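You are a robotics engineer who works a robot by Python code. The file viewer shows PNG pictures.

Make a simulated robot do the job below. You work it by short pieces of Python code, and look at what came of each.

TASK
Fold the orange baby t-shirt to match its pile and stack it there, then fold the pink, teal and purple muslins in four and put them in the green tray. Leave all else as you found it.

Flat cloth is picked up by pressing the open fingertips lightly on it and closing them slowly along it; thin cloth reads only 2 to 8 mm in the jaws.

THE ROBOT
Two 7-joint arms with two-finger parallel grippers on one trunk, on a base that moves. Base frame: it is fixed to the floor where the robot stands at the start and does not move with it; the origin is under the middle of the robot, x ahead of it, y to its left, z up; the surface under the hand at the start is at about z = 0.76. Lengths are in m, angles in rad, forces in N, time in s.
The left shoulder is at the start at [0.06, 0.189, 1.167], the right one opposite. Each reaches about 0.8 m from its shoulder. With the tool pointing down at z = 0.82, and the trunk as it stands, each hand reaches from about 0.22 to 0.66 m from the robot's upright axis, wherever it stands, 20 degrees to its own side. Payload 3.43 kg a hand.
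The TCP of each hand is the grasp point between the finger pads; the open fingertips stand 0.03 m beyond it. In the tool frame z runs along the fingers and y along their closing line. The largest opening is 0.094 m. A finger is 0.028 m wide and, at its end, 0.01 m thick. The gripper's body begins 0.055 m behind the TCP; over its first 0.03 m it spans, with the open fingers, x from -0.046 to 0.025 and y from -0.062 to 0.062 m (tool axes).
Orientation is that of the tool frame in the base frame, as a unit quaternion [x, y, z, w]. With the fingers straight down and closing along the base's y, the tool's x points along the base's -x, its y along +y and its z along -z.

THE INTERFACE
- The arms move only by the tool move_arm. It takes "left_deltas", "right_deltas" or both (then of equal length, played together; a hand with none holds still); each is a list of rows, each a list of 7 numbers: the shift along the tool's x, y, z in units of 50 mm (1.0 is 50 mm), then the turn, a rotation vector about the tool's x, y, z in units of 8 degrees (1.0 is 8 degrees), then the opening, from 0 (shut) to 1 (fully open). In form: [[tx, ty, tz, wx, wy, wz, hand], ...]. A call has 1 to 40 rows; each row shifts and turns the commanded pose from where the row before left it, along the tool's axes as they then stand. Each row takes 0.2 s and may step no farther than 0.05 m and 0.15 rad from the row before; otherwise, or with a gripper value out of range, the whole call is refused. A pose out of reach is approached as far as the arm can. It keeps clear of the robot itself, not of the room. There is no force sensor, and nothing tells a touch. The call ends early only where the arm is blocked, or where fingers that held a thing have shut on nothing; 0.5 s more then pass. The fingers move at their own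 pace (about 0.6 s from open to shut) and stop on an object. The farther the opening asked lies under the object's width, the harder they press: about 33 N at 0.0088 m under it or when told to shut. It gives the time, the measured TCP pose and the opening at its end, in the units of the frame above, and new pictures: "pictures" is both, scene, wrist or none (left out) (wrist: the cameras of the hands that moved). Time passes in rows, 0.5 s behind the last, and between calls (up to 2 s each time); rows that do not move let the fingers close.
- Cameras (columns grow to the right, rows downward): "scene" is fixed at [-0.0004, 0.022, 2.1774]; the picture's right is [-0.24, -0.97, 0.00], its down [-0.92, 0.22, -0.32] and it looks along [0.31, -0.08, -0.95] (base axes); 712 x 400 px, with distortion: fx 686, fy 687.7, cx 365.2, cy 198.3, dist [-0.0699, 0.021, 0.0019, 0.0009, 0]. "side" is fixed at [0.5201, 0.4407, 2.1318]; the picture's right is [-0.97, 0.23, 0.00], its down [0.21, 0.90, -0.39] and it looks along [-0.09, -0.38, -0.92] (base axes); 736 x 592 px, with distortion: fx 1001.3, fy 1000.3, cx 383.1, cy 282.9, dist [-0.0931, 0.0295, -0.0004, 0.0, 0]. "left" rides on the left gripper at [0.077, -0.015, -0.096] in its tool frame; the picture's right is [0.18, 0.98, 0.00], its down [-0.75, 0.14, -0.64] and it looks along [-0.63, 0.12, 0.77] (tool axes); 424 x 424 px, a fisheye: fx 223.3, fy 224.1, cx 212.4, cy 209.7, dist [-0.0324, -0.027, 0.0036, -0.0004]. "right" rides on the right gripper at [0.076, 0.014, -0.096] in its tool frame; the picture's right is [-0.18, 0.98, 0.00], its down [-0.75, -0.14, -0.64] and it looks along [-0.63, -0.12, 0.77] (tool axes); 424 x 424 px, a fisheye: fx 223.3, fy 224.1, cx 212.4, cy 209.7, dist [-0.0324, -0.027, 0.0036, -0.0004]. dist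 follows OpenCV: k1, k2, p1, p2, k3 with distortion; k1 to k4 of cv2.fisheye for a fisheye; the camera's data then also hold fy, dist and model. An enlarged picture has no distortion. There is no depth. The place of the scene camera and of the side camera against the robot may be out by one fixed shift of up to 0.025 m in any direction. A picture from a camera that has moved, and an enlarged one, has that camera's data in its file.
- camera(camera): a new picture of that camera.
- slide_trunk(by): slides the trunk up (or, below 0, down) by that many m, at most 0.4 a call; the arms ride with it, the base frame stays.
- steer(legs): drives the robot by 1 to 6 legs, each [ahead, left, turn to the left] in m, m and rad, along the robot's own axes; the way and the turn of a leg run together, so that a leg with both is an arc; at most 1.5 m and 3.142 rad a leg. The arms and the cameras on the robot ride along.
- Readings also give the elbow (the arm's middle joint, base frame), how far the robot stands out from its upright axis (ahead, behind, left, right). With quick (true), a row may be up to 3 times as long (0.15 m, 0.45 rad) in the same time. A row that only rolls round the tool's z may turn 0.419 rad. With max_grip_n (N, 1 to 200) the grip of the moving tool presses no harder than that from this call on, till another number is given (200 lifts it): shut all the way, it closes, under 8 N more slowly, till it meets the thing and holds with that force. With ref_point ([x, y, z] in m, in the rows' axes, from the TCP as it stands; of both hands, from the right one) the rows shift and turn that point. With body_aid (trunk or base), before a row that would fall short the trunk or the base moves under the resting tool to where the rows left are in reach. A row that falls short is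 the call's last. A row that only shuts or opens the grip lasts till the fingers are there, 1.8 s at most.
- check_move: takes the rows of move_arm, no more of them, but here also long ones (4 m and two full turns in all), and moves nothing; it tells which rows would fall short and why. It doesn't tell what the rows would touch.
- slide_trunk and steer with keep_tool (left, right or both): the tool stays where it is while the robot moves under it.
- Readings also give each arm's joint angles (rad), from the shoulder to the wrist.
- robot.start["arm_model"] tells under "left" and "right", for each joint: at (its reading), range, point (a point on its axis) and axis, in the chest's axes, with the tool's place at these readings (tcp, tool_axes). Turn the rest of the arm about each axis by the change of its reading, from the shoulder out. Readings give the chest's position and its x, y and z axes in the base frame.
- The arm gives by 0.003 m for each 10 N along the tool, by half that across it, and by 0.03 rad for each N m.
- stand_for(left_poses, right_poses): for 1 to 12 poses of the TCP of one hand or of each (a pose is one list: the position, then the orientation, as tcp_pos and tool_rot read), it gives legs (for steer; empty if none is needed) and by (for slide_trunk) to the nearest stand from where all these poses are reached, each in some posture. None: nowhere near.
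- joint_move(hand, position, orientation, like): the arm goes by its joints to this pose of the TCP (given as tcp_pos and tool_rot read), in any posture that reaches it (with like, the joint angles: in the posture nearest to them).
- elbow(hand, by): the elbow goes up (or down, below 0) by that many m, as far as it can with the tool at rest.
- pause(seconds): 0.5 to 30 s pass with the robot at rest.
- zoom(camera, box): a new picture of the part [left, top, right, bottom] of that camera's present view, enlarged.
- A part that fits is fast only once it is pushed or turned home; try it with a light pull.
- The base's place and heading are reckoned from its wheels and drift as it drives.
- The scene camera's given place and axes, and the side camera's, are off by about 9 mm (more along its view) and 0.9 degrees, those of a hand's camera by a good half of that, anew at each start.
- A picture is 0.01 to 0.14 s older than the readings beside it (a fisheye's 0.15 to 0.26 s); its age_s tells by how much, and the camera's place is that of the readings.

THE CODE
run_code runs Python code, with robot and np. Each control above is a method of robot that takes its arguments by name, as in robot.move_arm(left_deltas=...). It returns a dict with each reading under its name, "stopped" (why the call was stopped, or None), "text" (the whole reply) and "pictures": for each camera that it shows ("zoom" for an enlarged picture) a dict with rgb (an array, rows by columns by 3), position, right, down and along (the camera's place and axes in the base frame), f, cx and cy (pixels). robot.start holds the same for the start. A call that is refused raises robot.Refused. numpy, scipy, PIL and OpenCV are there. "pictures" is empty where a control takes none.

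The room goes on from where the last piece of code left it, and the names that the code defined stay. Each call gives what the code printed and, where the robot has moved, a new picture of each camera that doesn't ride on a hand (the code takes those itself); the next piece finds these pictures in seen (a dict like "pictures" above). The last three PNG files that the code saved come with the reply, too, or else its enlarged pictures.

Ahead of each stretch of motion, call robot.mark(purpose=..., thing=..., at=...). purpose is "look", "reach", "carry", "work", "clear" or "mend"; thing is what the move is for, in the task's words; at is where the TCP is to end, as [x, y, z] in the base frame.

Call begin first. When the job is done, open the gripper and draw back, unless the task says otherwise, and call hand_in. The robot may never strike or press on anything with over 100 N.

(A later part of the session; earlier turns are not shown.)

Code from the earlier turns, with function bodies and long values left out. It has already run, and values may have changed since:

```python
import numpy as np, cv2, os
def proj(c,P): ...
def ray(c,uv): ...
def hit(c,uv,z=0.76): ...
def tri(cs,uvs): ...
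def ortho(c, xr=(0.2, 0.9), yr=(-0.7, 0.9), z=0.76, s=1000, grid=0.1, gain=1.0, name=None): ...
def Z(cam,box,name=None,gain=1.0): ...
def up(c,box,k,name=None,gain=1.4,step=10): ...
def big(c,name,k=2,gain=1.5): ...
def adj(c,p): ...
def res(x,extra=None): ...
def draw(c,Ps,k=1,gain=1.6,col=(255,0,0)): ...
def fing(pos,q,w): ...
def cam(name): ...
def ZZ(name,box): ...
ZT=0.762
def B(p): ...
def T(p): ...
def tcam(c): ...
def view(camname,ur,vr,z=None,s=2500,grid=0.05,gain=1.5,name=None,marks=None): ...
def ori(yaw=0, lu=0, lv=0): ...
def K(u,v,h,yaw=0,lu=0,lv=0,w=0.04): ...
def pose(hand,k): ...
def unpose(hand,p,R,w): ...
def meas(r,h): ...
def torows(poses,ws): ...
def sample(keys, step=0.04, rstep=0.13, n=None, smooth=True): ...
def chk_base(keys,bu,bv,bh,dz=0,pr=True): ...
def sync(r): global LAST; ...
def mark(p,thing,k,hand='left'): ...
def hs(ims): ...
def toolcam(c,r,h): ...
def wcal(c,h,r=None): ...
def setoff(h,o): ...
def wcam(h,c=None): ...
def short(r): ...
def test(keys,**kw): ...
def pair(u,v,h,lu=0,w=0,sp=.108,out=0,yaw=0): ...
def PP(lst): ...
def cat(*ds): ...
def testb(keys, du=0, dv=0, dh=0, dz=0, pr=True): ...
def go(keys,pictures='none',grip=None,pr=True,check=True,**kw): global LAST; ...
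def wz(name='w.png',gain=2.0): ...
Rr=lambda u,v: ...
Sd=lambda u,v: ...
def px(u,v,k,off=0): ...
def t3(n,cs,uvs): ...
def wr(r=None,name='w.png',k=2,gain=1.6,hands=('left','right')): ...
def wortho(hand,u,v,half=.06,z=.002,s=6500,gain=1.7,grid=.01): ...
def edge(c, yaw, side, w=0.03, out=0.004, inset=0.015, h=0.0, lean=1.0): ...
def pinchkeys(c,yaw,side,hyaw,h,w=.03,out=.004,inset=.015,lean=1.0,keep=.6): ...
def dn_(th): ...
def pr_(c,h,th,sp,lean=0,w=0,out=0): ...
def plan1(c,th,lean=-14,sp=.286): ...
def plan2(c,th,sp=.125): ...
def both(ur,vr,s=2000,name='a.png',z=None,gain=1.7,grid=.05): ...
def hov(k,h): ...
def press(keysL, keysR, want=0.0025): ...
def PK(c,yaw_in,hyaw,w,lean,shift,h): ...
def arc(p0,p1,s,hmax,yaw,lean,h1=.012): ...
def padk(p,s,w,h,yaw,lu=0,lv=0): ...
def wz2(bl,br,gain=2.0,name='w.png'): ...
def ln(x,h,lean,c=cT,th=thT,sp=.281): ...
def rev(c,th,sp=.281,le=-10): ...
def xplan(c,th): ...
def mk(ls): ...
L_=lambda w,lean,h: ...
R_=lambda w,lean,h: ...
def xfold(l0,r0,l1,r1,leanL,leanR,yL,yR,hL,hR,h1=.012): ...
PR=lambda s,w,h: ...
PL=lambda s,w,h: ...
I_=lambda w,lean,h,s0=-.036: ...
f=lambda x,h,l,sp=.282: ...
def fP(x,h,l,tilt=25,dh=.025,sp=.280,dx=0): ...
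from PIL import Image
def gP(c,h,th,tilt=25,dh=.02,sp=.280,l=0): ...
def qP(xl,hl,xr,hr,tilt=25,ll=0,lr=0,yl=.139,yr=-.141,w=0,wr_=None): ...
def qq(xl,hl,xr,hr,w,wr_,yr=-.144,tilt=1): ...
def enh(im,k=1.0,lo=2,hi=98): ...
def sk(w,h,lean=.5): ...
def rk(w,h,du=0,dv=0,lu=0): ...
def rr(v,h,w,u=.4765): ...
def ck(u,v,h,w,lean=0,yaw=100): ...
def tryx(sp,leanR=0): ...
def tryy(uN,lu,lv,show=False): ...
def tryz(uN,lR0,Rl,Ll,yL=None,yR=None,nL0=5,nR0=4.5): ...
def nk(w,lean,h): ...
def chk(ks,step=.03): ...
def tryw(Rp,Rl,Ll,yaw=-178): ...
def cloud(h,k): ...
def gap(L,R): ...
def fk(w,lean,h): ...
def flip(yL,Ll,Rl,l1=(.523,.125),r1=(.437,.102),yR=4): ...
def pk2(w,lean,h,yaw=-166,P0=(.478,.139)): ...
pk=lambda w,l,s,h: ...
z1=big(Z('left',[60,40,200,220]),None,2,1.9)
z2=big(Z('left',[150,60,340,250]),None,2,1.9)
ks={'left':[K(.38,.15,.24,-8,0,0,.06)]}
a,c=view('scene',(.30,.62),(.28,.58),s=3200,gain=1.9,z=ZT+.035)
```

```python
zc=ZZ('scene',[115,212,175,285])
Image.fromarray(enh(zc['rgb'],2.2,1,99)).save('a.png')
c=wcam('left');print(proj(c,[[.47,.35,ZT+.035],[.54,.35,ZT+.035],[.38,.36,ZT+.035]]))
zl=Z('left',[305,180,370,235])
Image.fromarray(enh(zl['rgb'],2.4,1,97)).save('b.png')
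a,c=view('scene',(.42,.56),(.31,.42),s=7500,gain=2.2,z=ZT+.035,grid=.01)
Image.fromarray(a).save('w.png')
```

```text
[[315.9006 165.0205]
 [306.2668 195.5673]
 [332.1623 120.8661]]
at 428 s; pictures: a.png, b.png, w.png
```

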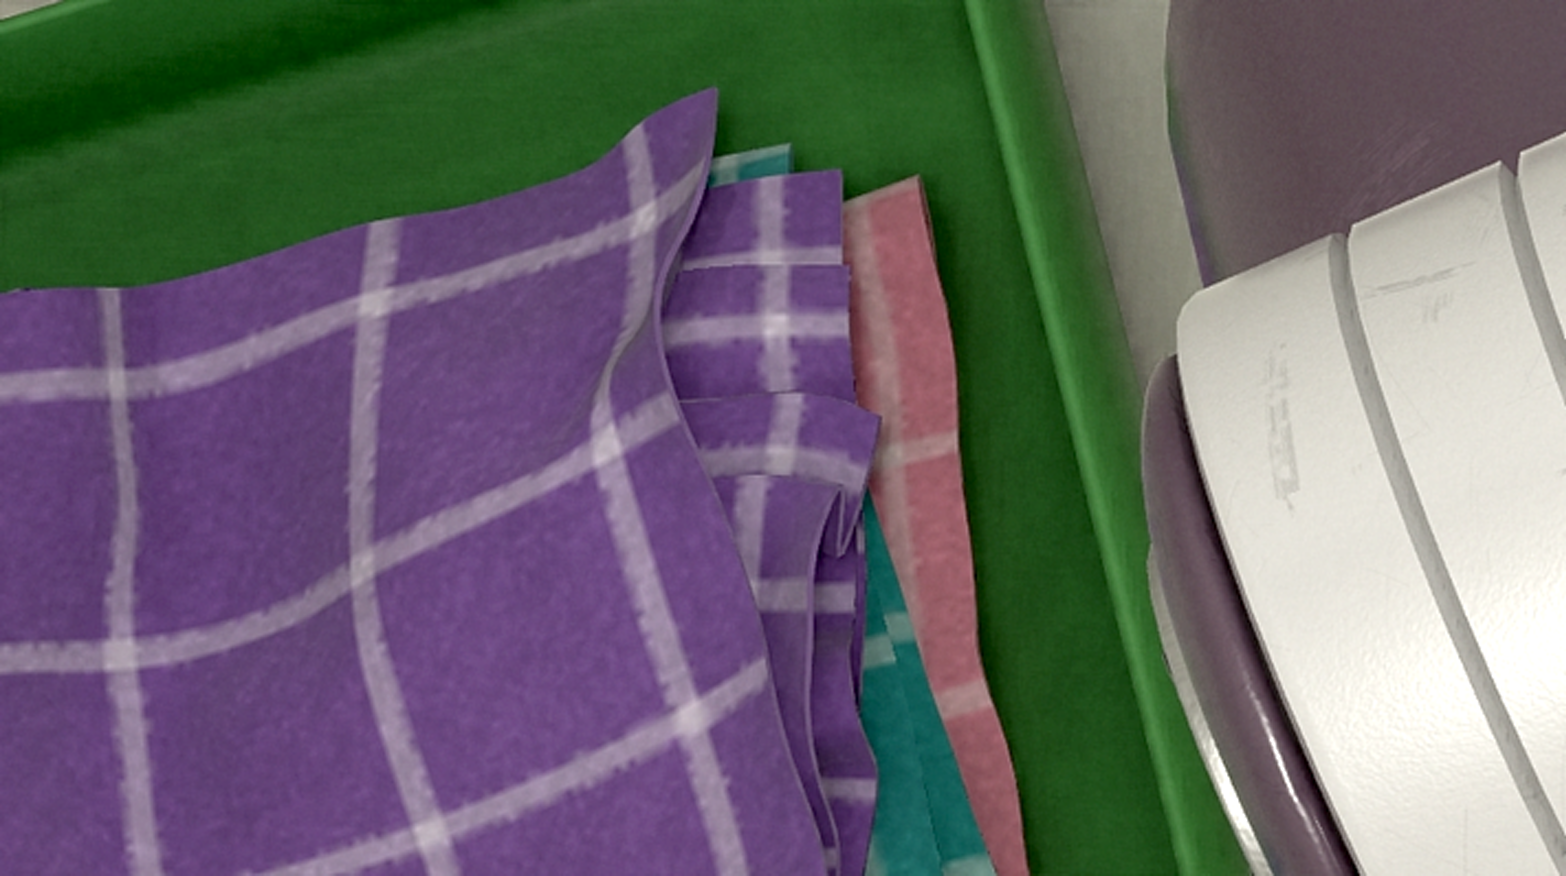

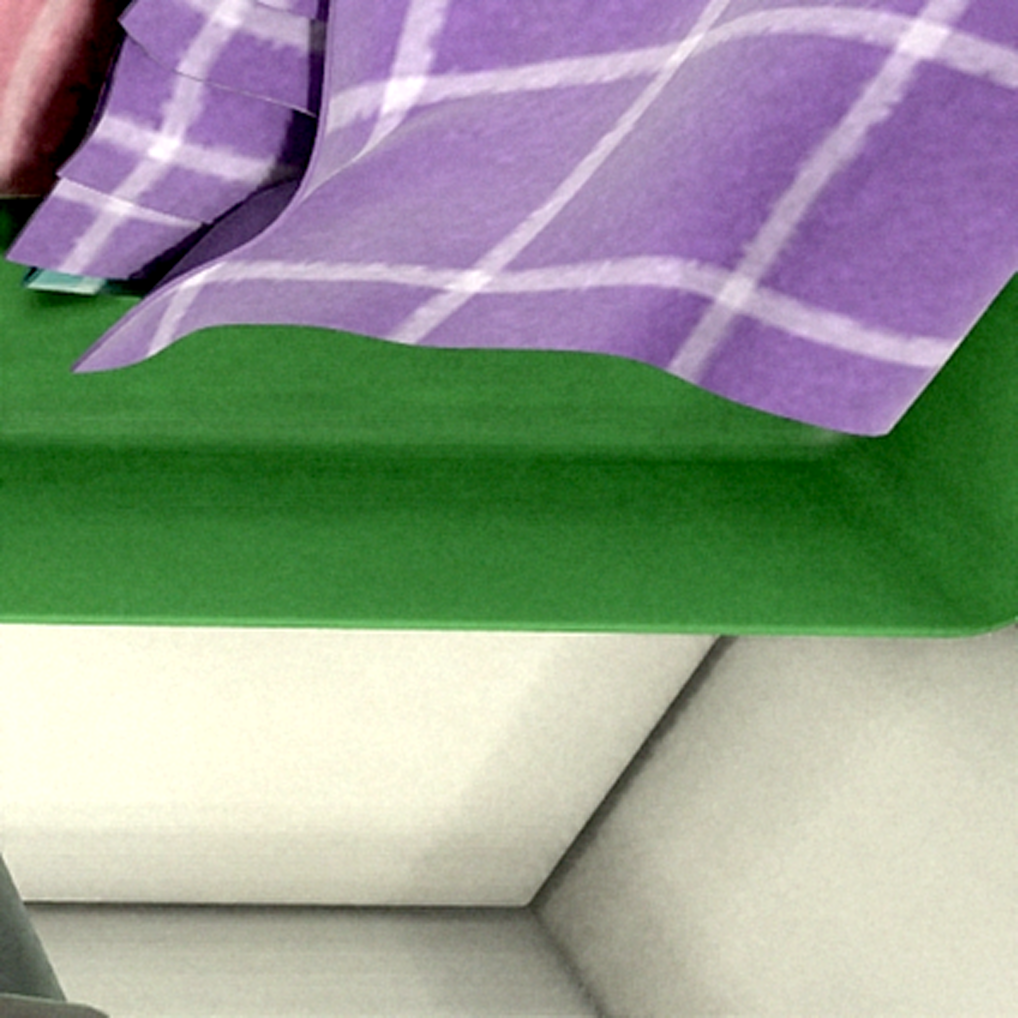

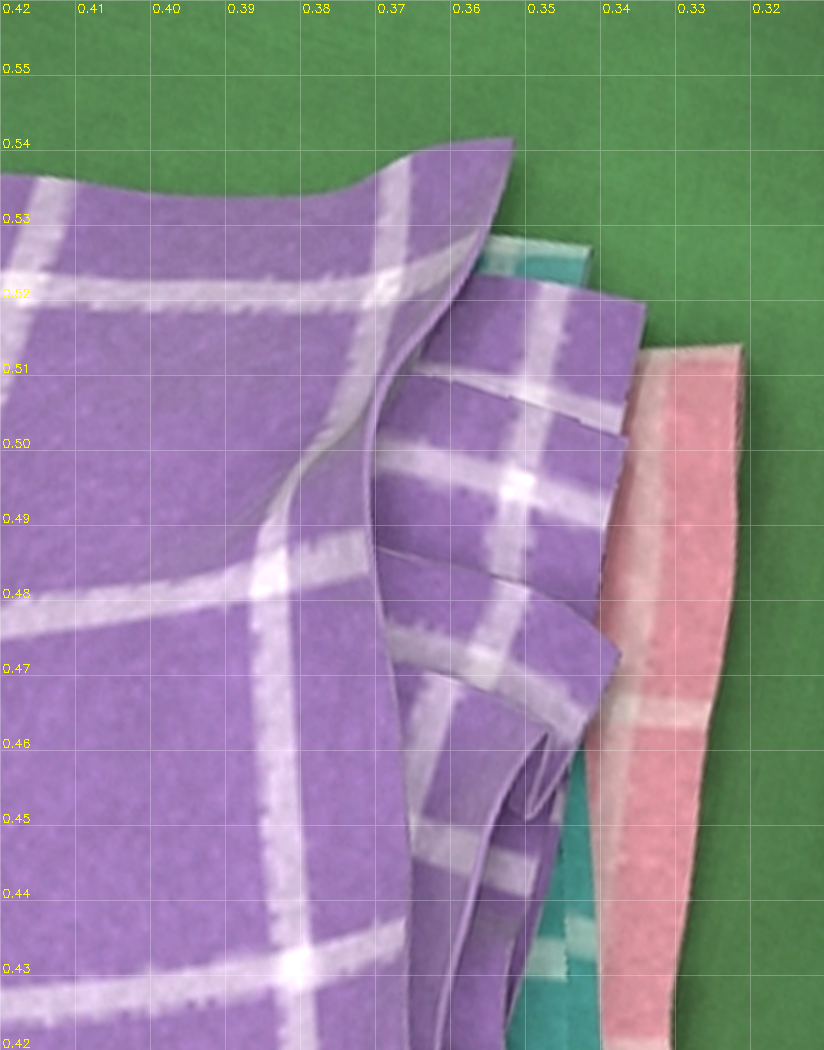

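```python
a,c=view('scene',(.355,.50),(.32,.40),s=7000,gain=2.3,z=ZT+.035,grid=.01)
zl=Z('left',[300,110,370,190])
b=enh(zl['rgb'],2.4,1,97)
Image.fromarray(hs([a,b])).save('a.png')
```

```text
at 428 s; pictures: a.png
```

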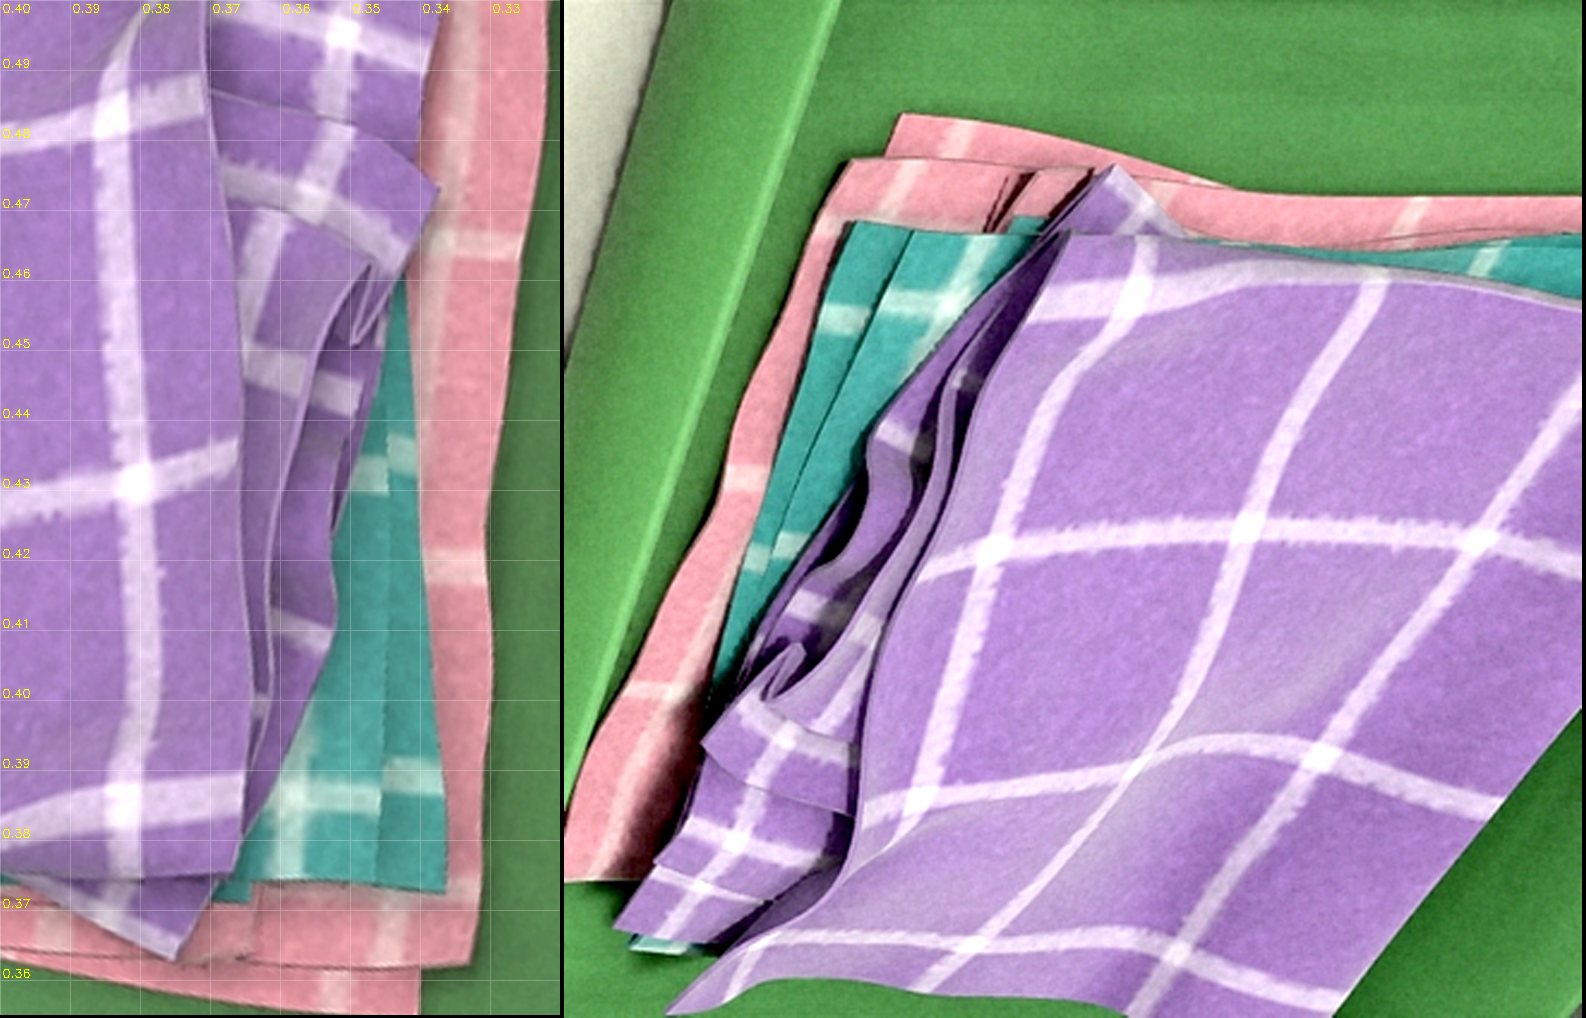

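```python
angD=-18;eD,nD=dn_(angD);Pd=np.array([.4735,.359]);wD=.036
def dk(w,h,lean=.6,Pp=None):
    Pp=Pd-(wD+.01)*eD if Pp is None else Pp
    return K(*(Pp+(w/2+.005)*eD),h,angD+90,*(lean*eD),w)
ks={'left':[K(.425,.28,.17,35,0,0,.045),K(.448,.355,.10,68,0,0,wD),dk(wD,.062)]}
print(chk(cat(ks,{'left':[dk(wD,.026),dk(.07,.026),dk(.07,.08)]})))
mark('mend','purple muslin',dk(wD,.03),'left')
go(ks,step=.03)
Image.fromarray(hs([big(Z('left',[110,90,320,280]),None,2,2.0),wortho('left',.465,.365,half=.05,s=8400,z=.034,gain=2.0)])).save('w.png')
print(wcam('left')['position'])
```

```text
(True, 18, 'every row is in reach')
left 13 rows; meas [ 0.4531  0.3682  0.0639 71.8869  0.6299 -0.9574  0.0371] err mm [1.5 2.  1.9]
[0.4418 0.29   0.953 ]
at 431 s; pictures: scene, side, w.png
```

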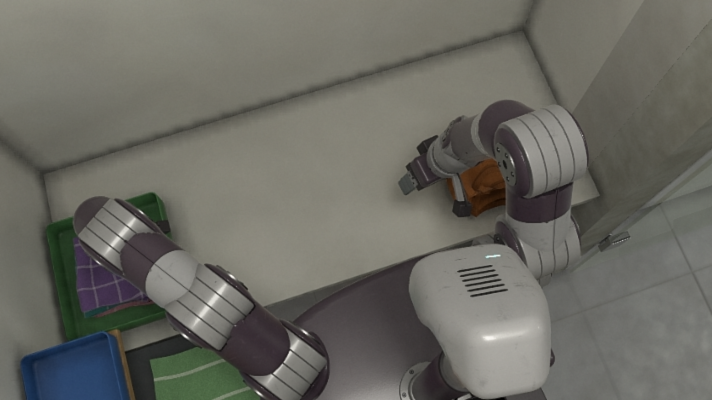

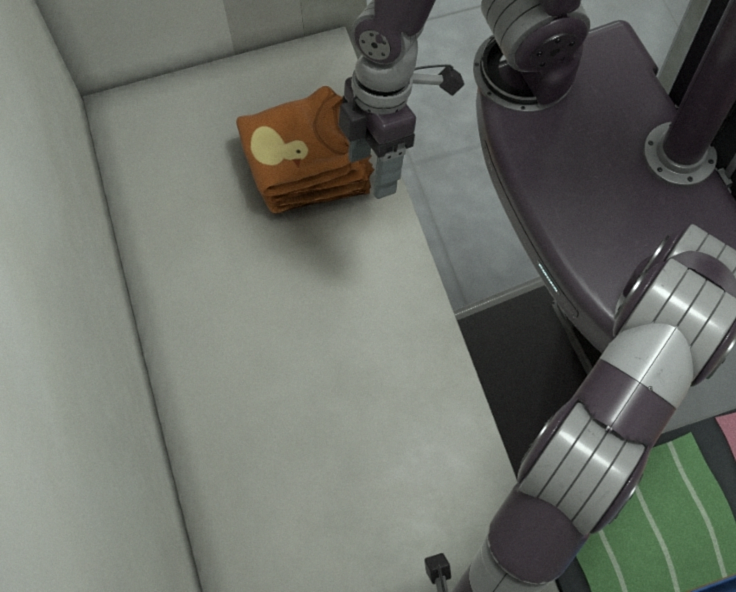

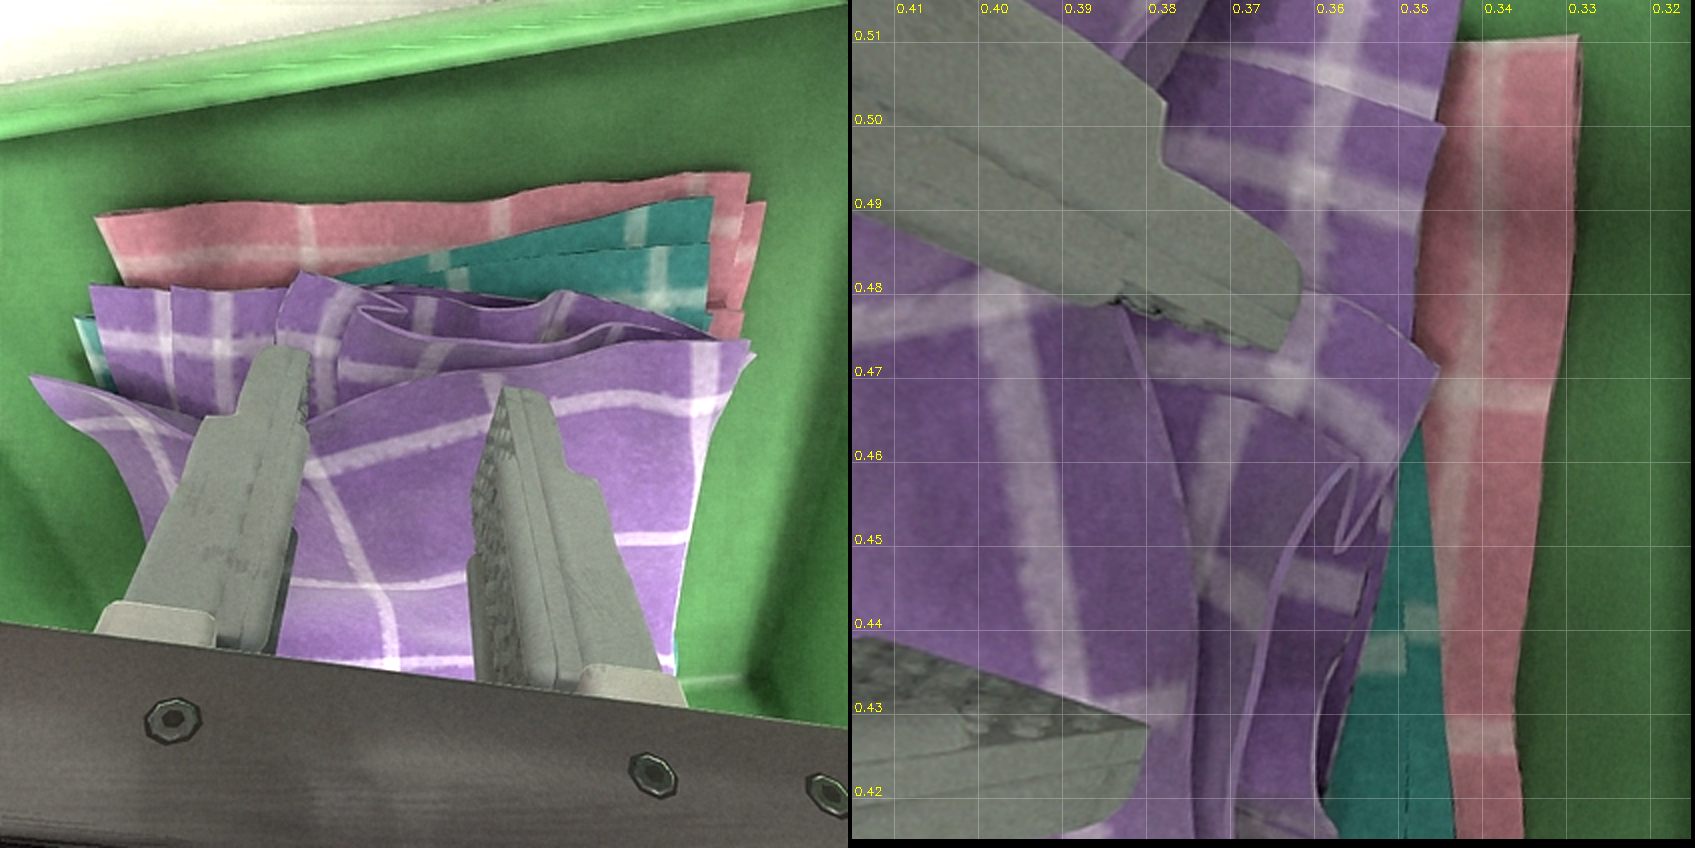

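```python
angD=-21;eD,nD=dn_(angD);Pd=np.array([.4725,.359])
go({'left':[dk(wD,.04),dk(wD,.029)]},step=.012,n=[0,3])
Image.fromarray(hs([big(Z('left',[130,110,300,250]),None,2,2.0),wortho('left',.465,.365,half=.05,s=8400,z=.03,gain=2.0)])).save('w.png')
```

```text
left 5 rows; meas [ 0.4523  0.3697  0.0312 69.0214  0.3508 -0.9972  0.0359] err mm [1.3 2.4 2.2]
at 432 s; pictures: scene, side, w.png
```

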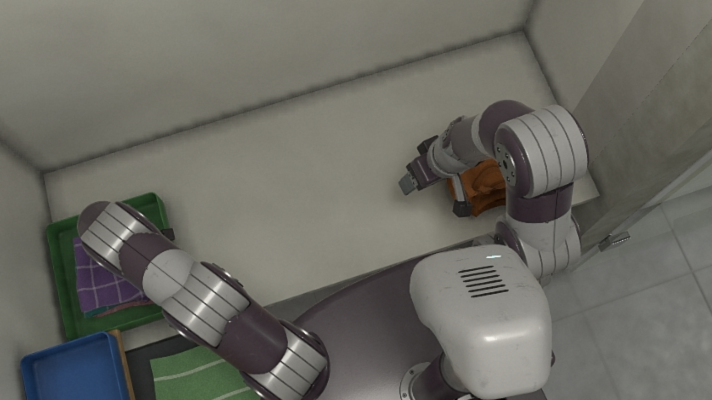

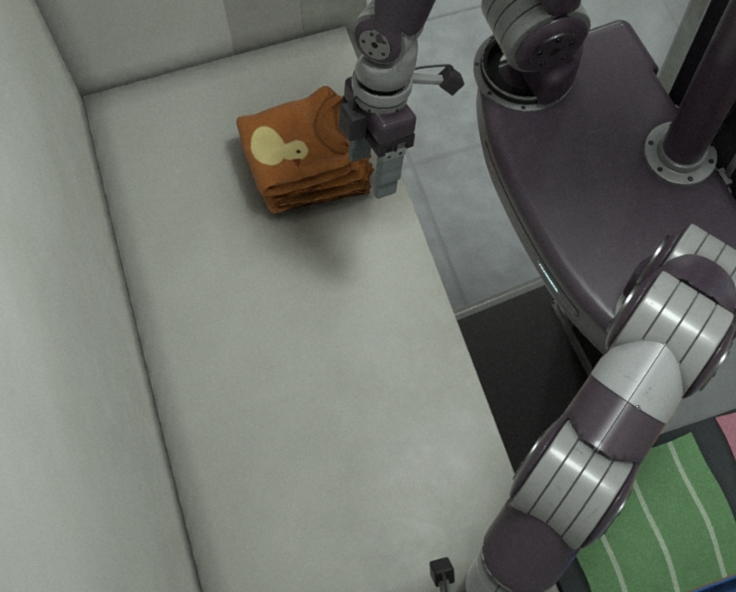

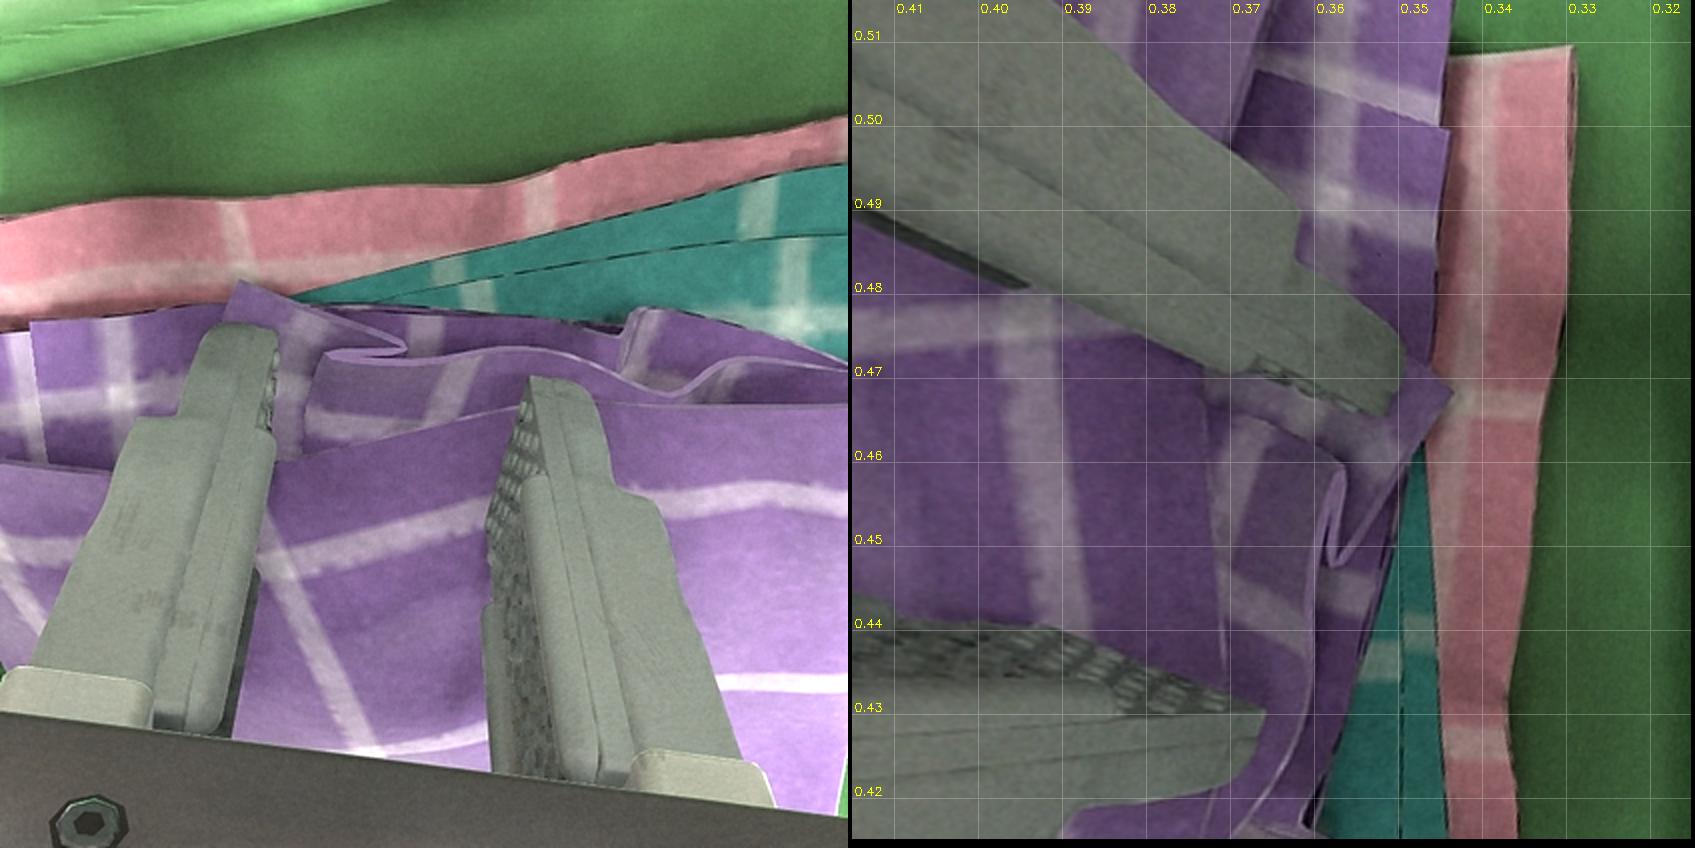

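```python
go({'left':[dk(wD,.026)]},n=[2])
a=big(Z('left',[110,110,300,250]),None,1.8,2.0)
go({'left':[dk(wD+.012,.026)]},n=[3])
b=big(Z('left',[110,110,300,250]),None,1.8,2.0)
Image.fromarray(hs([a,b])).save('w.png')
Image.fromarray(wortho('left',.47,.365,half=.055,s=7500,z=.028,gain=2.0)).save('a.png')
```

```text
left 2 rows; meas [ 0.4525  0.3696  0.0284 69.0214  0.3508 -0.9972  0.0359] err mm [1.5 2.4 2.4]
left 3 rows; meas [ 0.4581  0.3673  0.0284 68.9522  0.605  -0.9729  0.048 ] err mm [1.4 2.2 2.4]
at 434 s; pictures: scene, side, w.png, a.png
```

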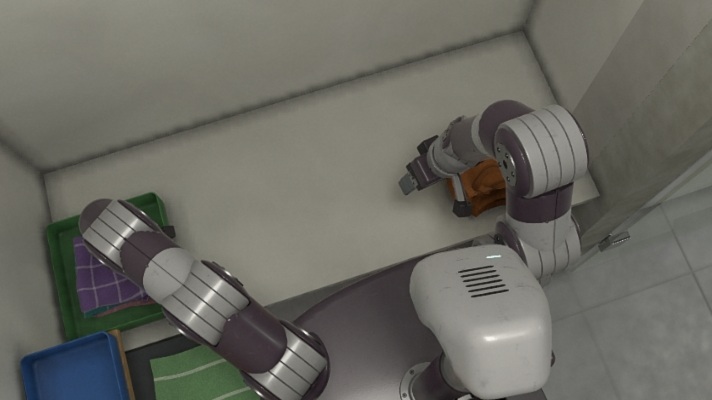

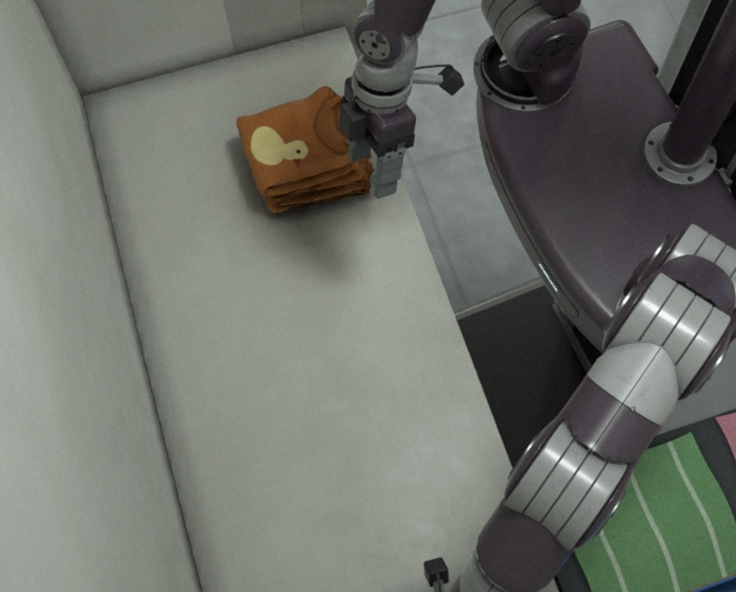

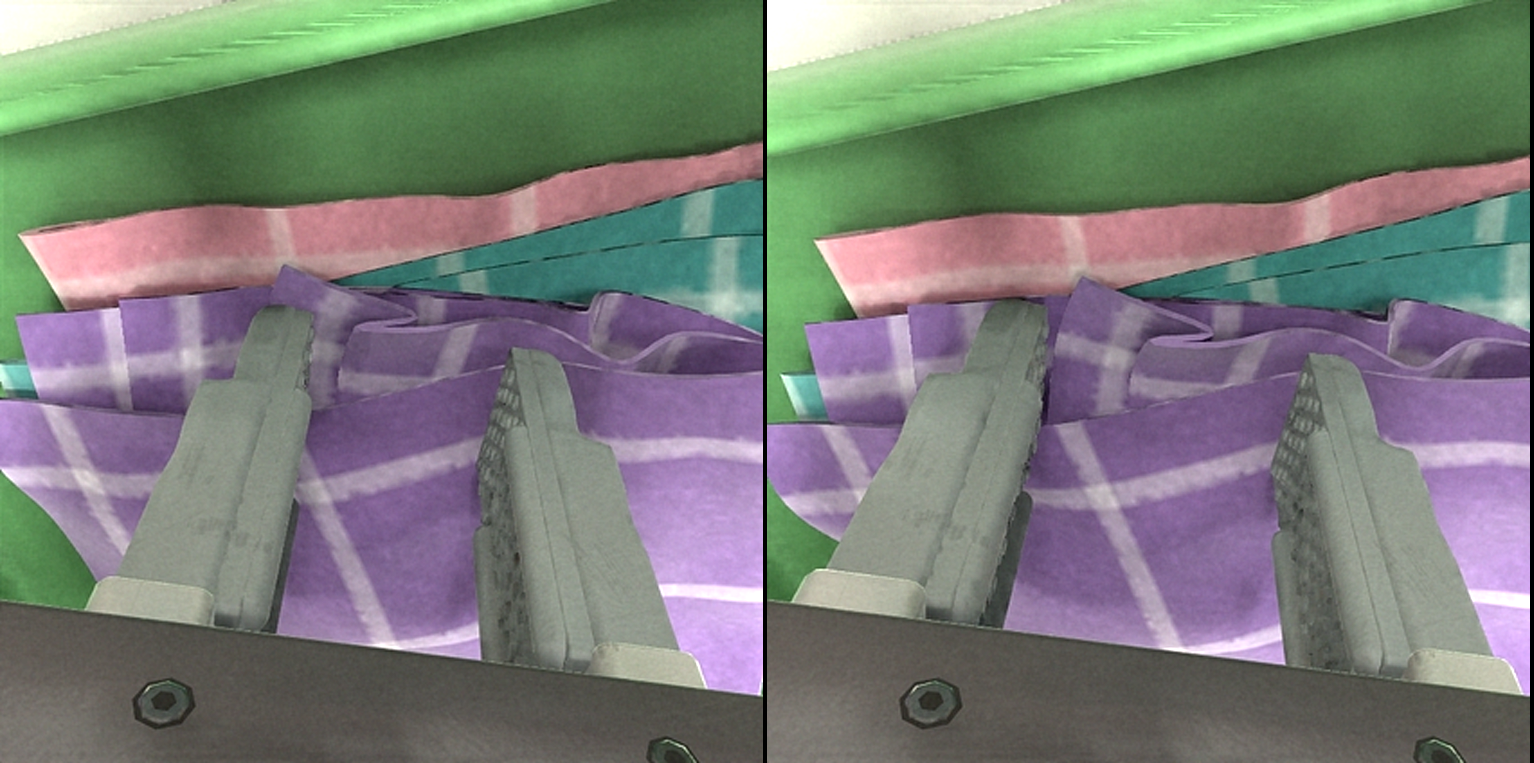

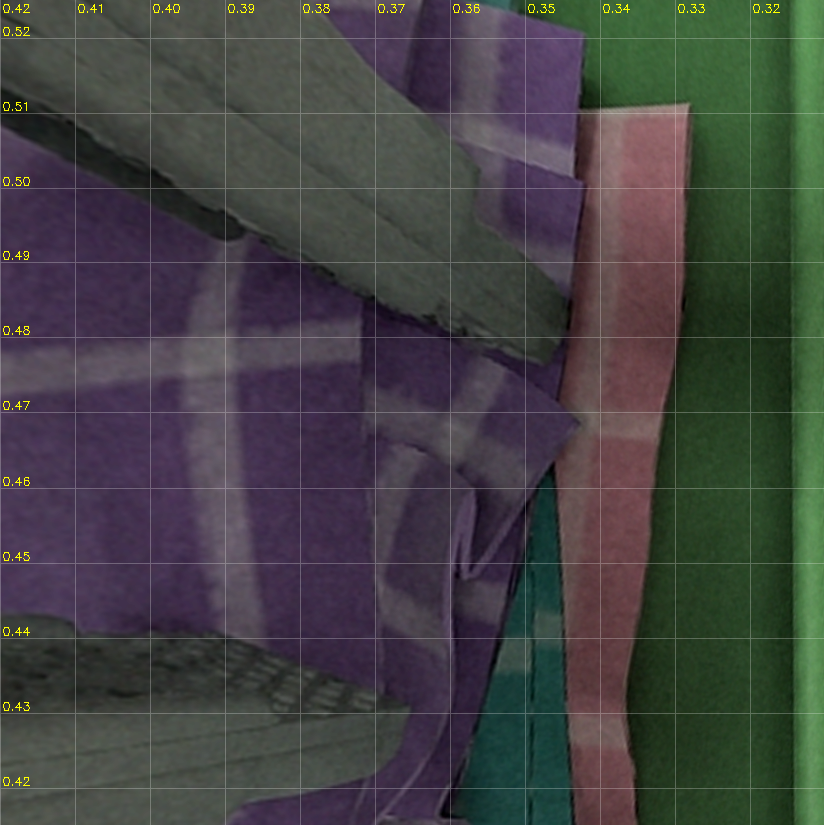

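```python
Pd0=Pd.copy();k1=dk(wD+.012,.035,.9);Pd=np.array([.4702,.3535])
go({'left':[k1,dk(wD,.036,1.2),dk(wD,.027,1.2),dk(wD,.0225,1.2)]},step=.01,n=[1,2,1,2])
Image.fromarray(hs([big(Z('left',[130,110,300,250]),None,2,2.0),wortho('left',.465,.365,half=.05,s=8400,z=.026,gain=2.0)])).save('w.png')
```

```text
left 6 rows; meas [ 0.4503  0.3642  0.025  68.8608  1.1151 -0.9269  0.0359] err mm [1.6 2.4 2.5]
at 436 s; pictures: scene, side, w.png
```

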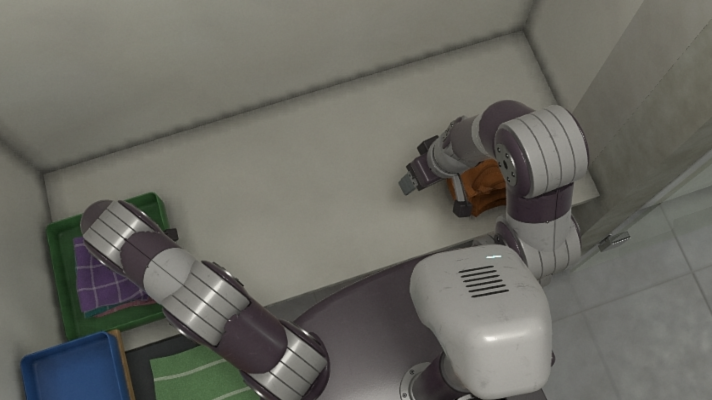

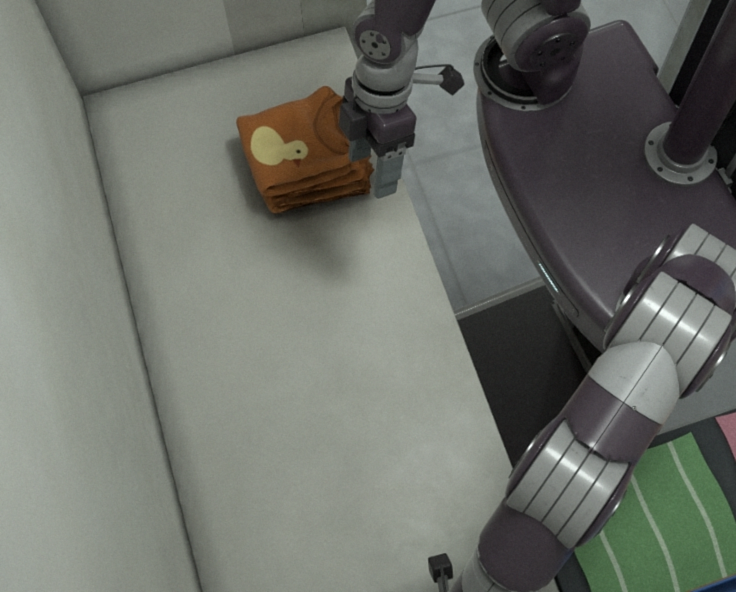

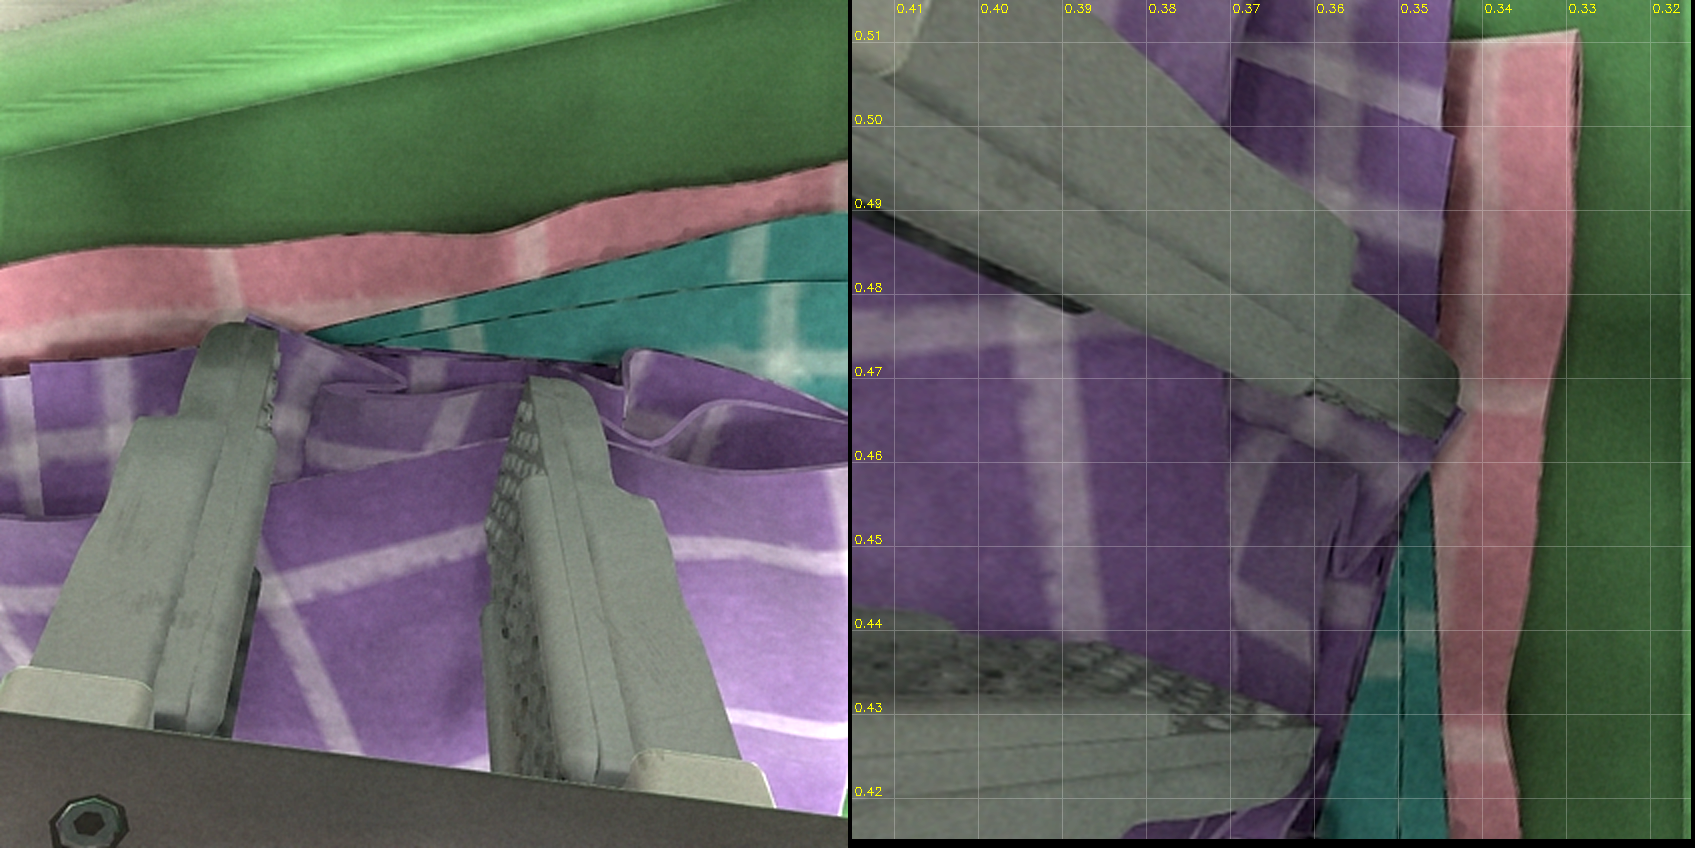

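```python
im0=wortho('left',.47,.365,half=.055,s=7500,z=.026)
k=dk(wD,.020,1.2);mark('work','purple muslin',k)
r=go({'left':[k]},n=[2])
im1=wortho('left',.47,.365,half=.055,s=7500,z=.026)
Image.fromarray(np.hstack([im0,im1])).save('a.png')
c=Z('left',[110,110,300,250],'b.png',1.5)
```

```text
left 2 rows; meas [ 0.4503  0.3638  0.0226 68.8608  1.2359 -1.1216  0.0359] err mm [1.6 2.1 2.6]
at 436 s; pictures: scene, side, a.png, b.png
```

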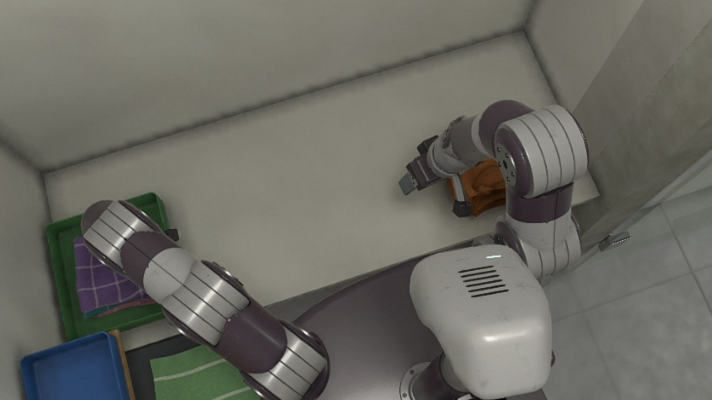

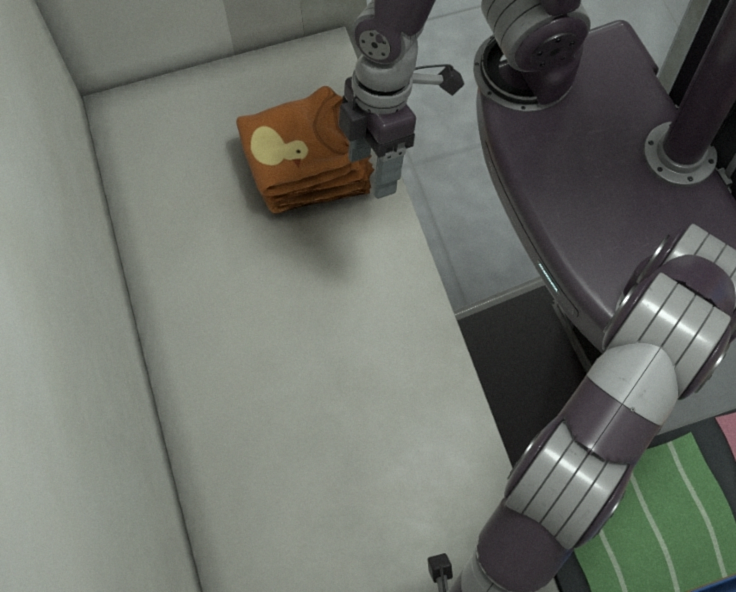

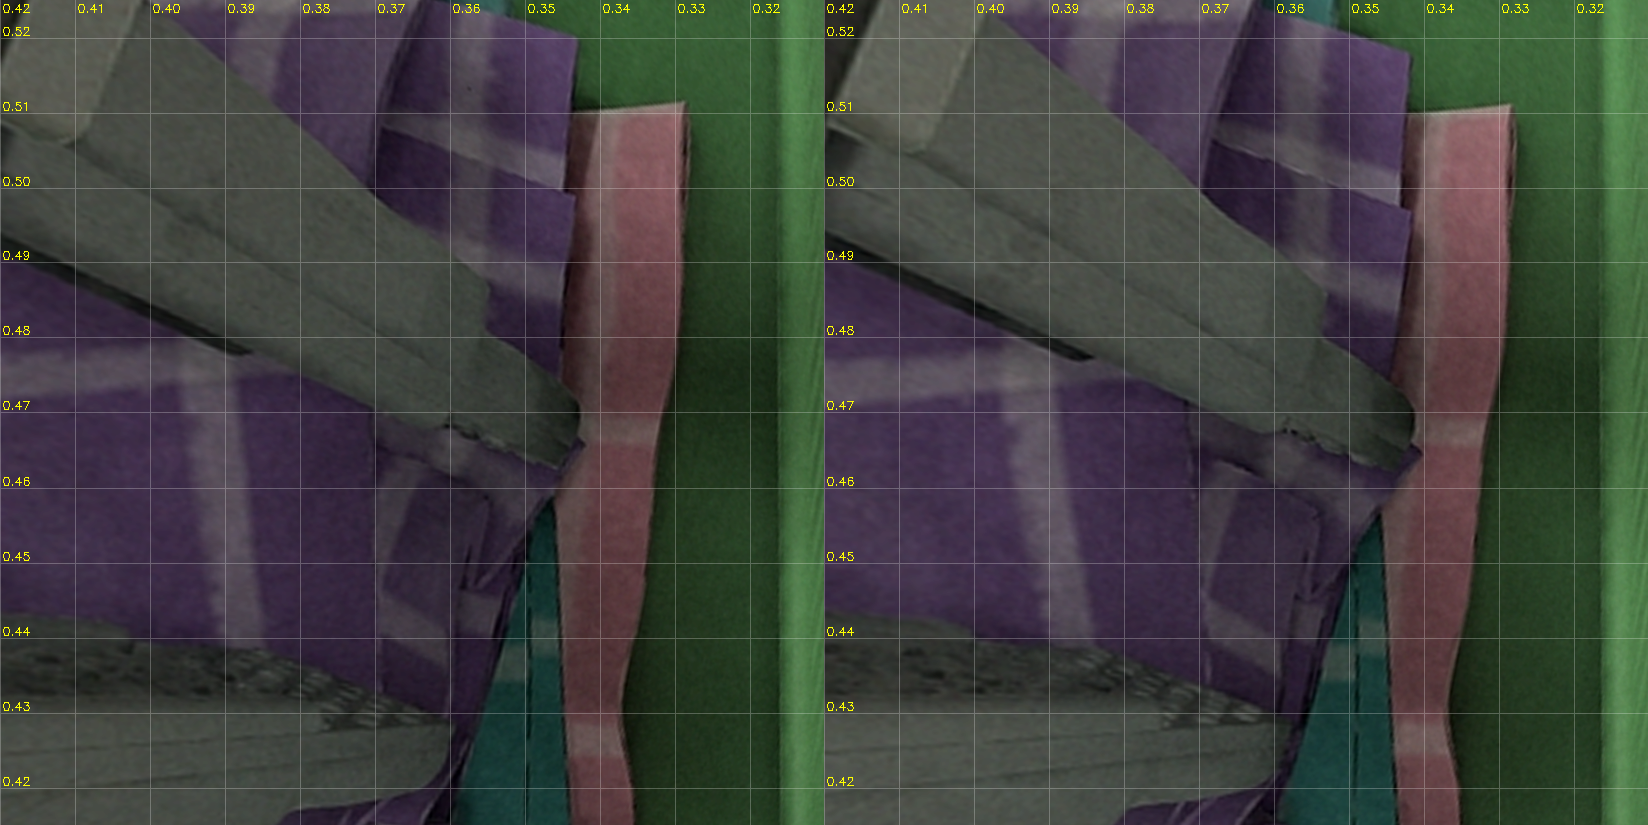

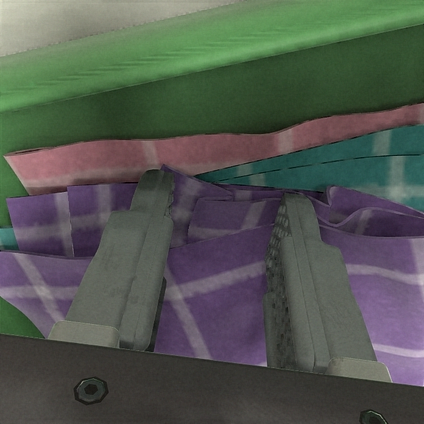

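```python
k=dk(wD,.0172,1.2);mark('work','purple muslin',dk(wD+.012,.0172,1.2))
r=go({'left':[k]},n=[2])
im0=wortho('left',.47,.365,half=.055,s=7500,z=.022)
c=Z('left',[110,110,300,250],'b.png',1.5)
Image.fromarray(im0).save('a.png')
```

```text
left 2 rows; meas [ 0.4497  0.3642  0.0198 68.9522  1.0783 -1.0832  0.0359] err mm [1.  2.4 2.6]
at 437 s; pictures: scene, side, b.png, a.png
```

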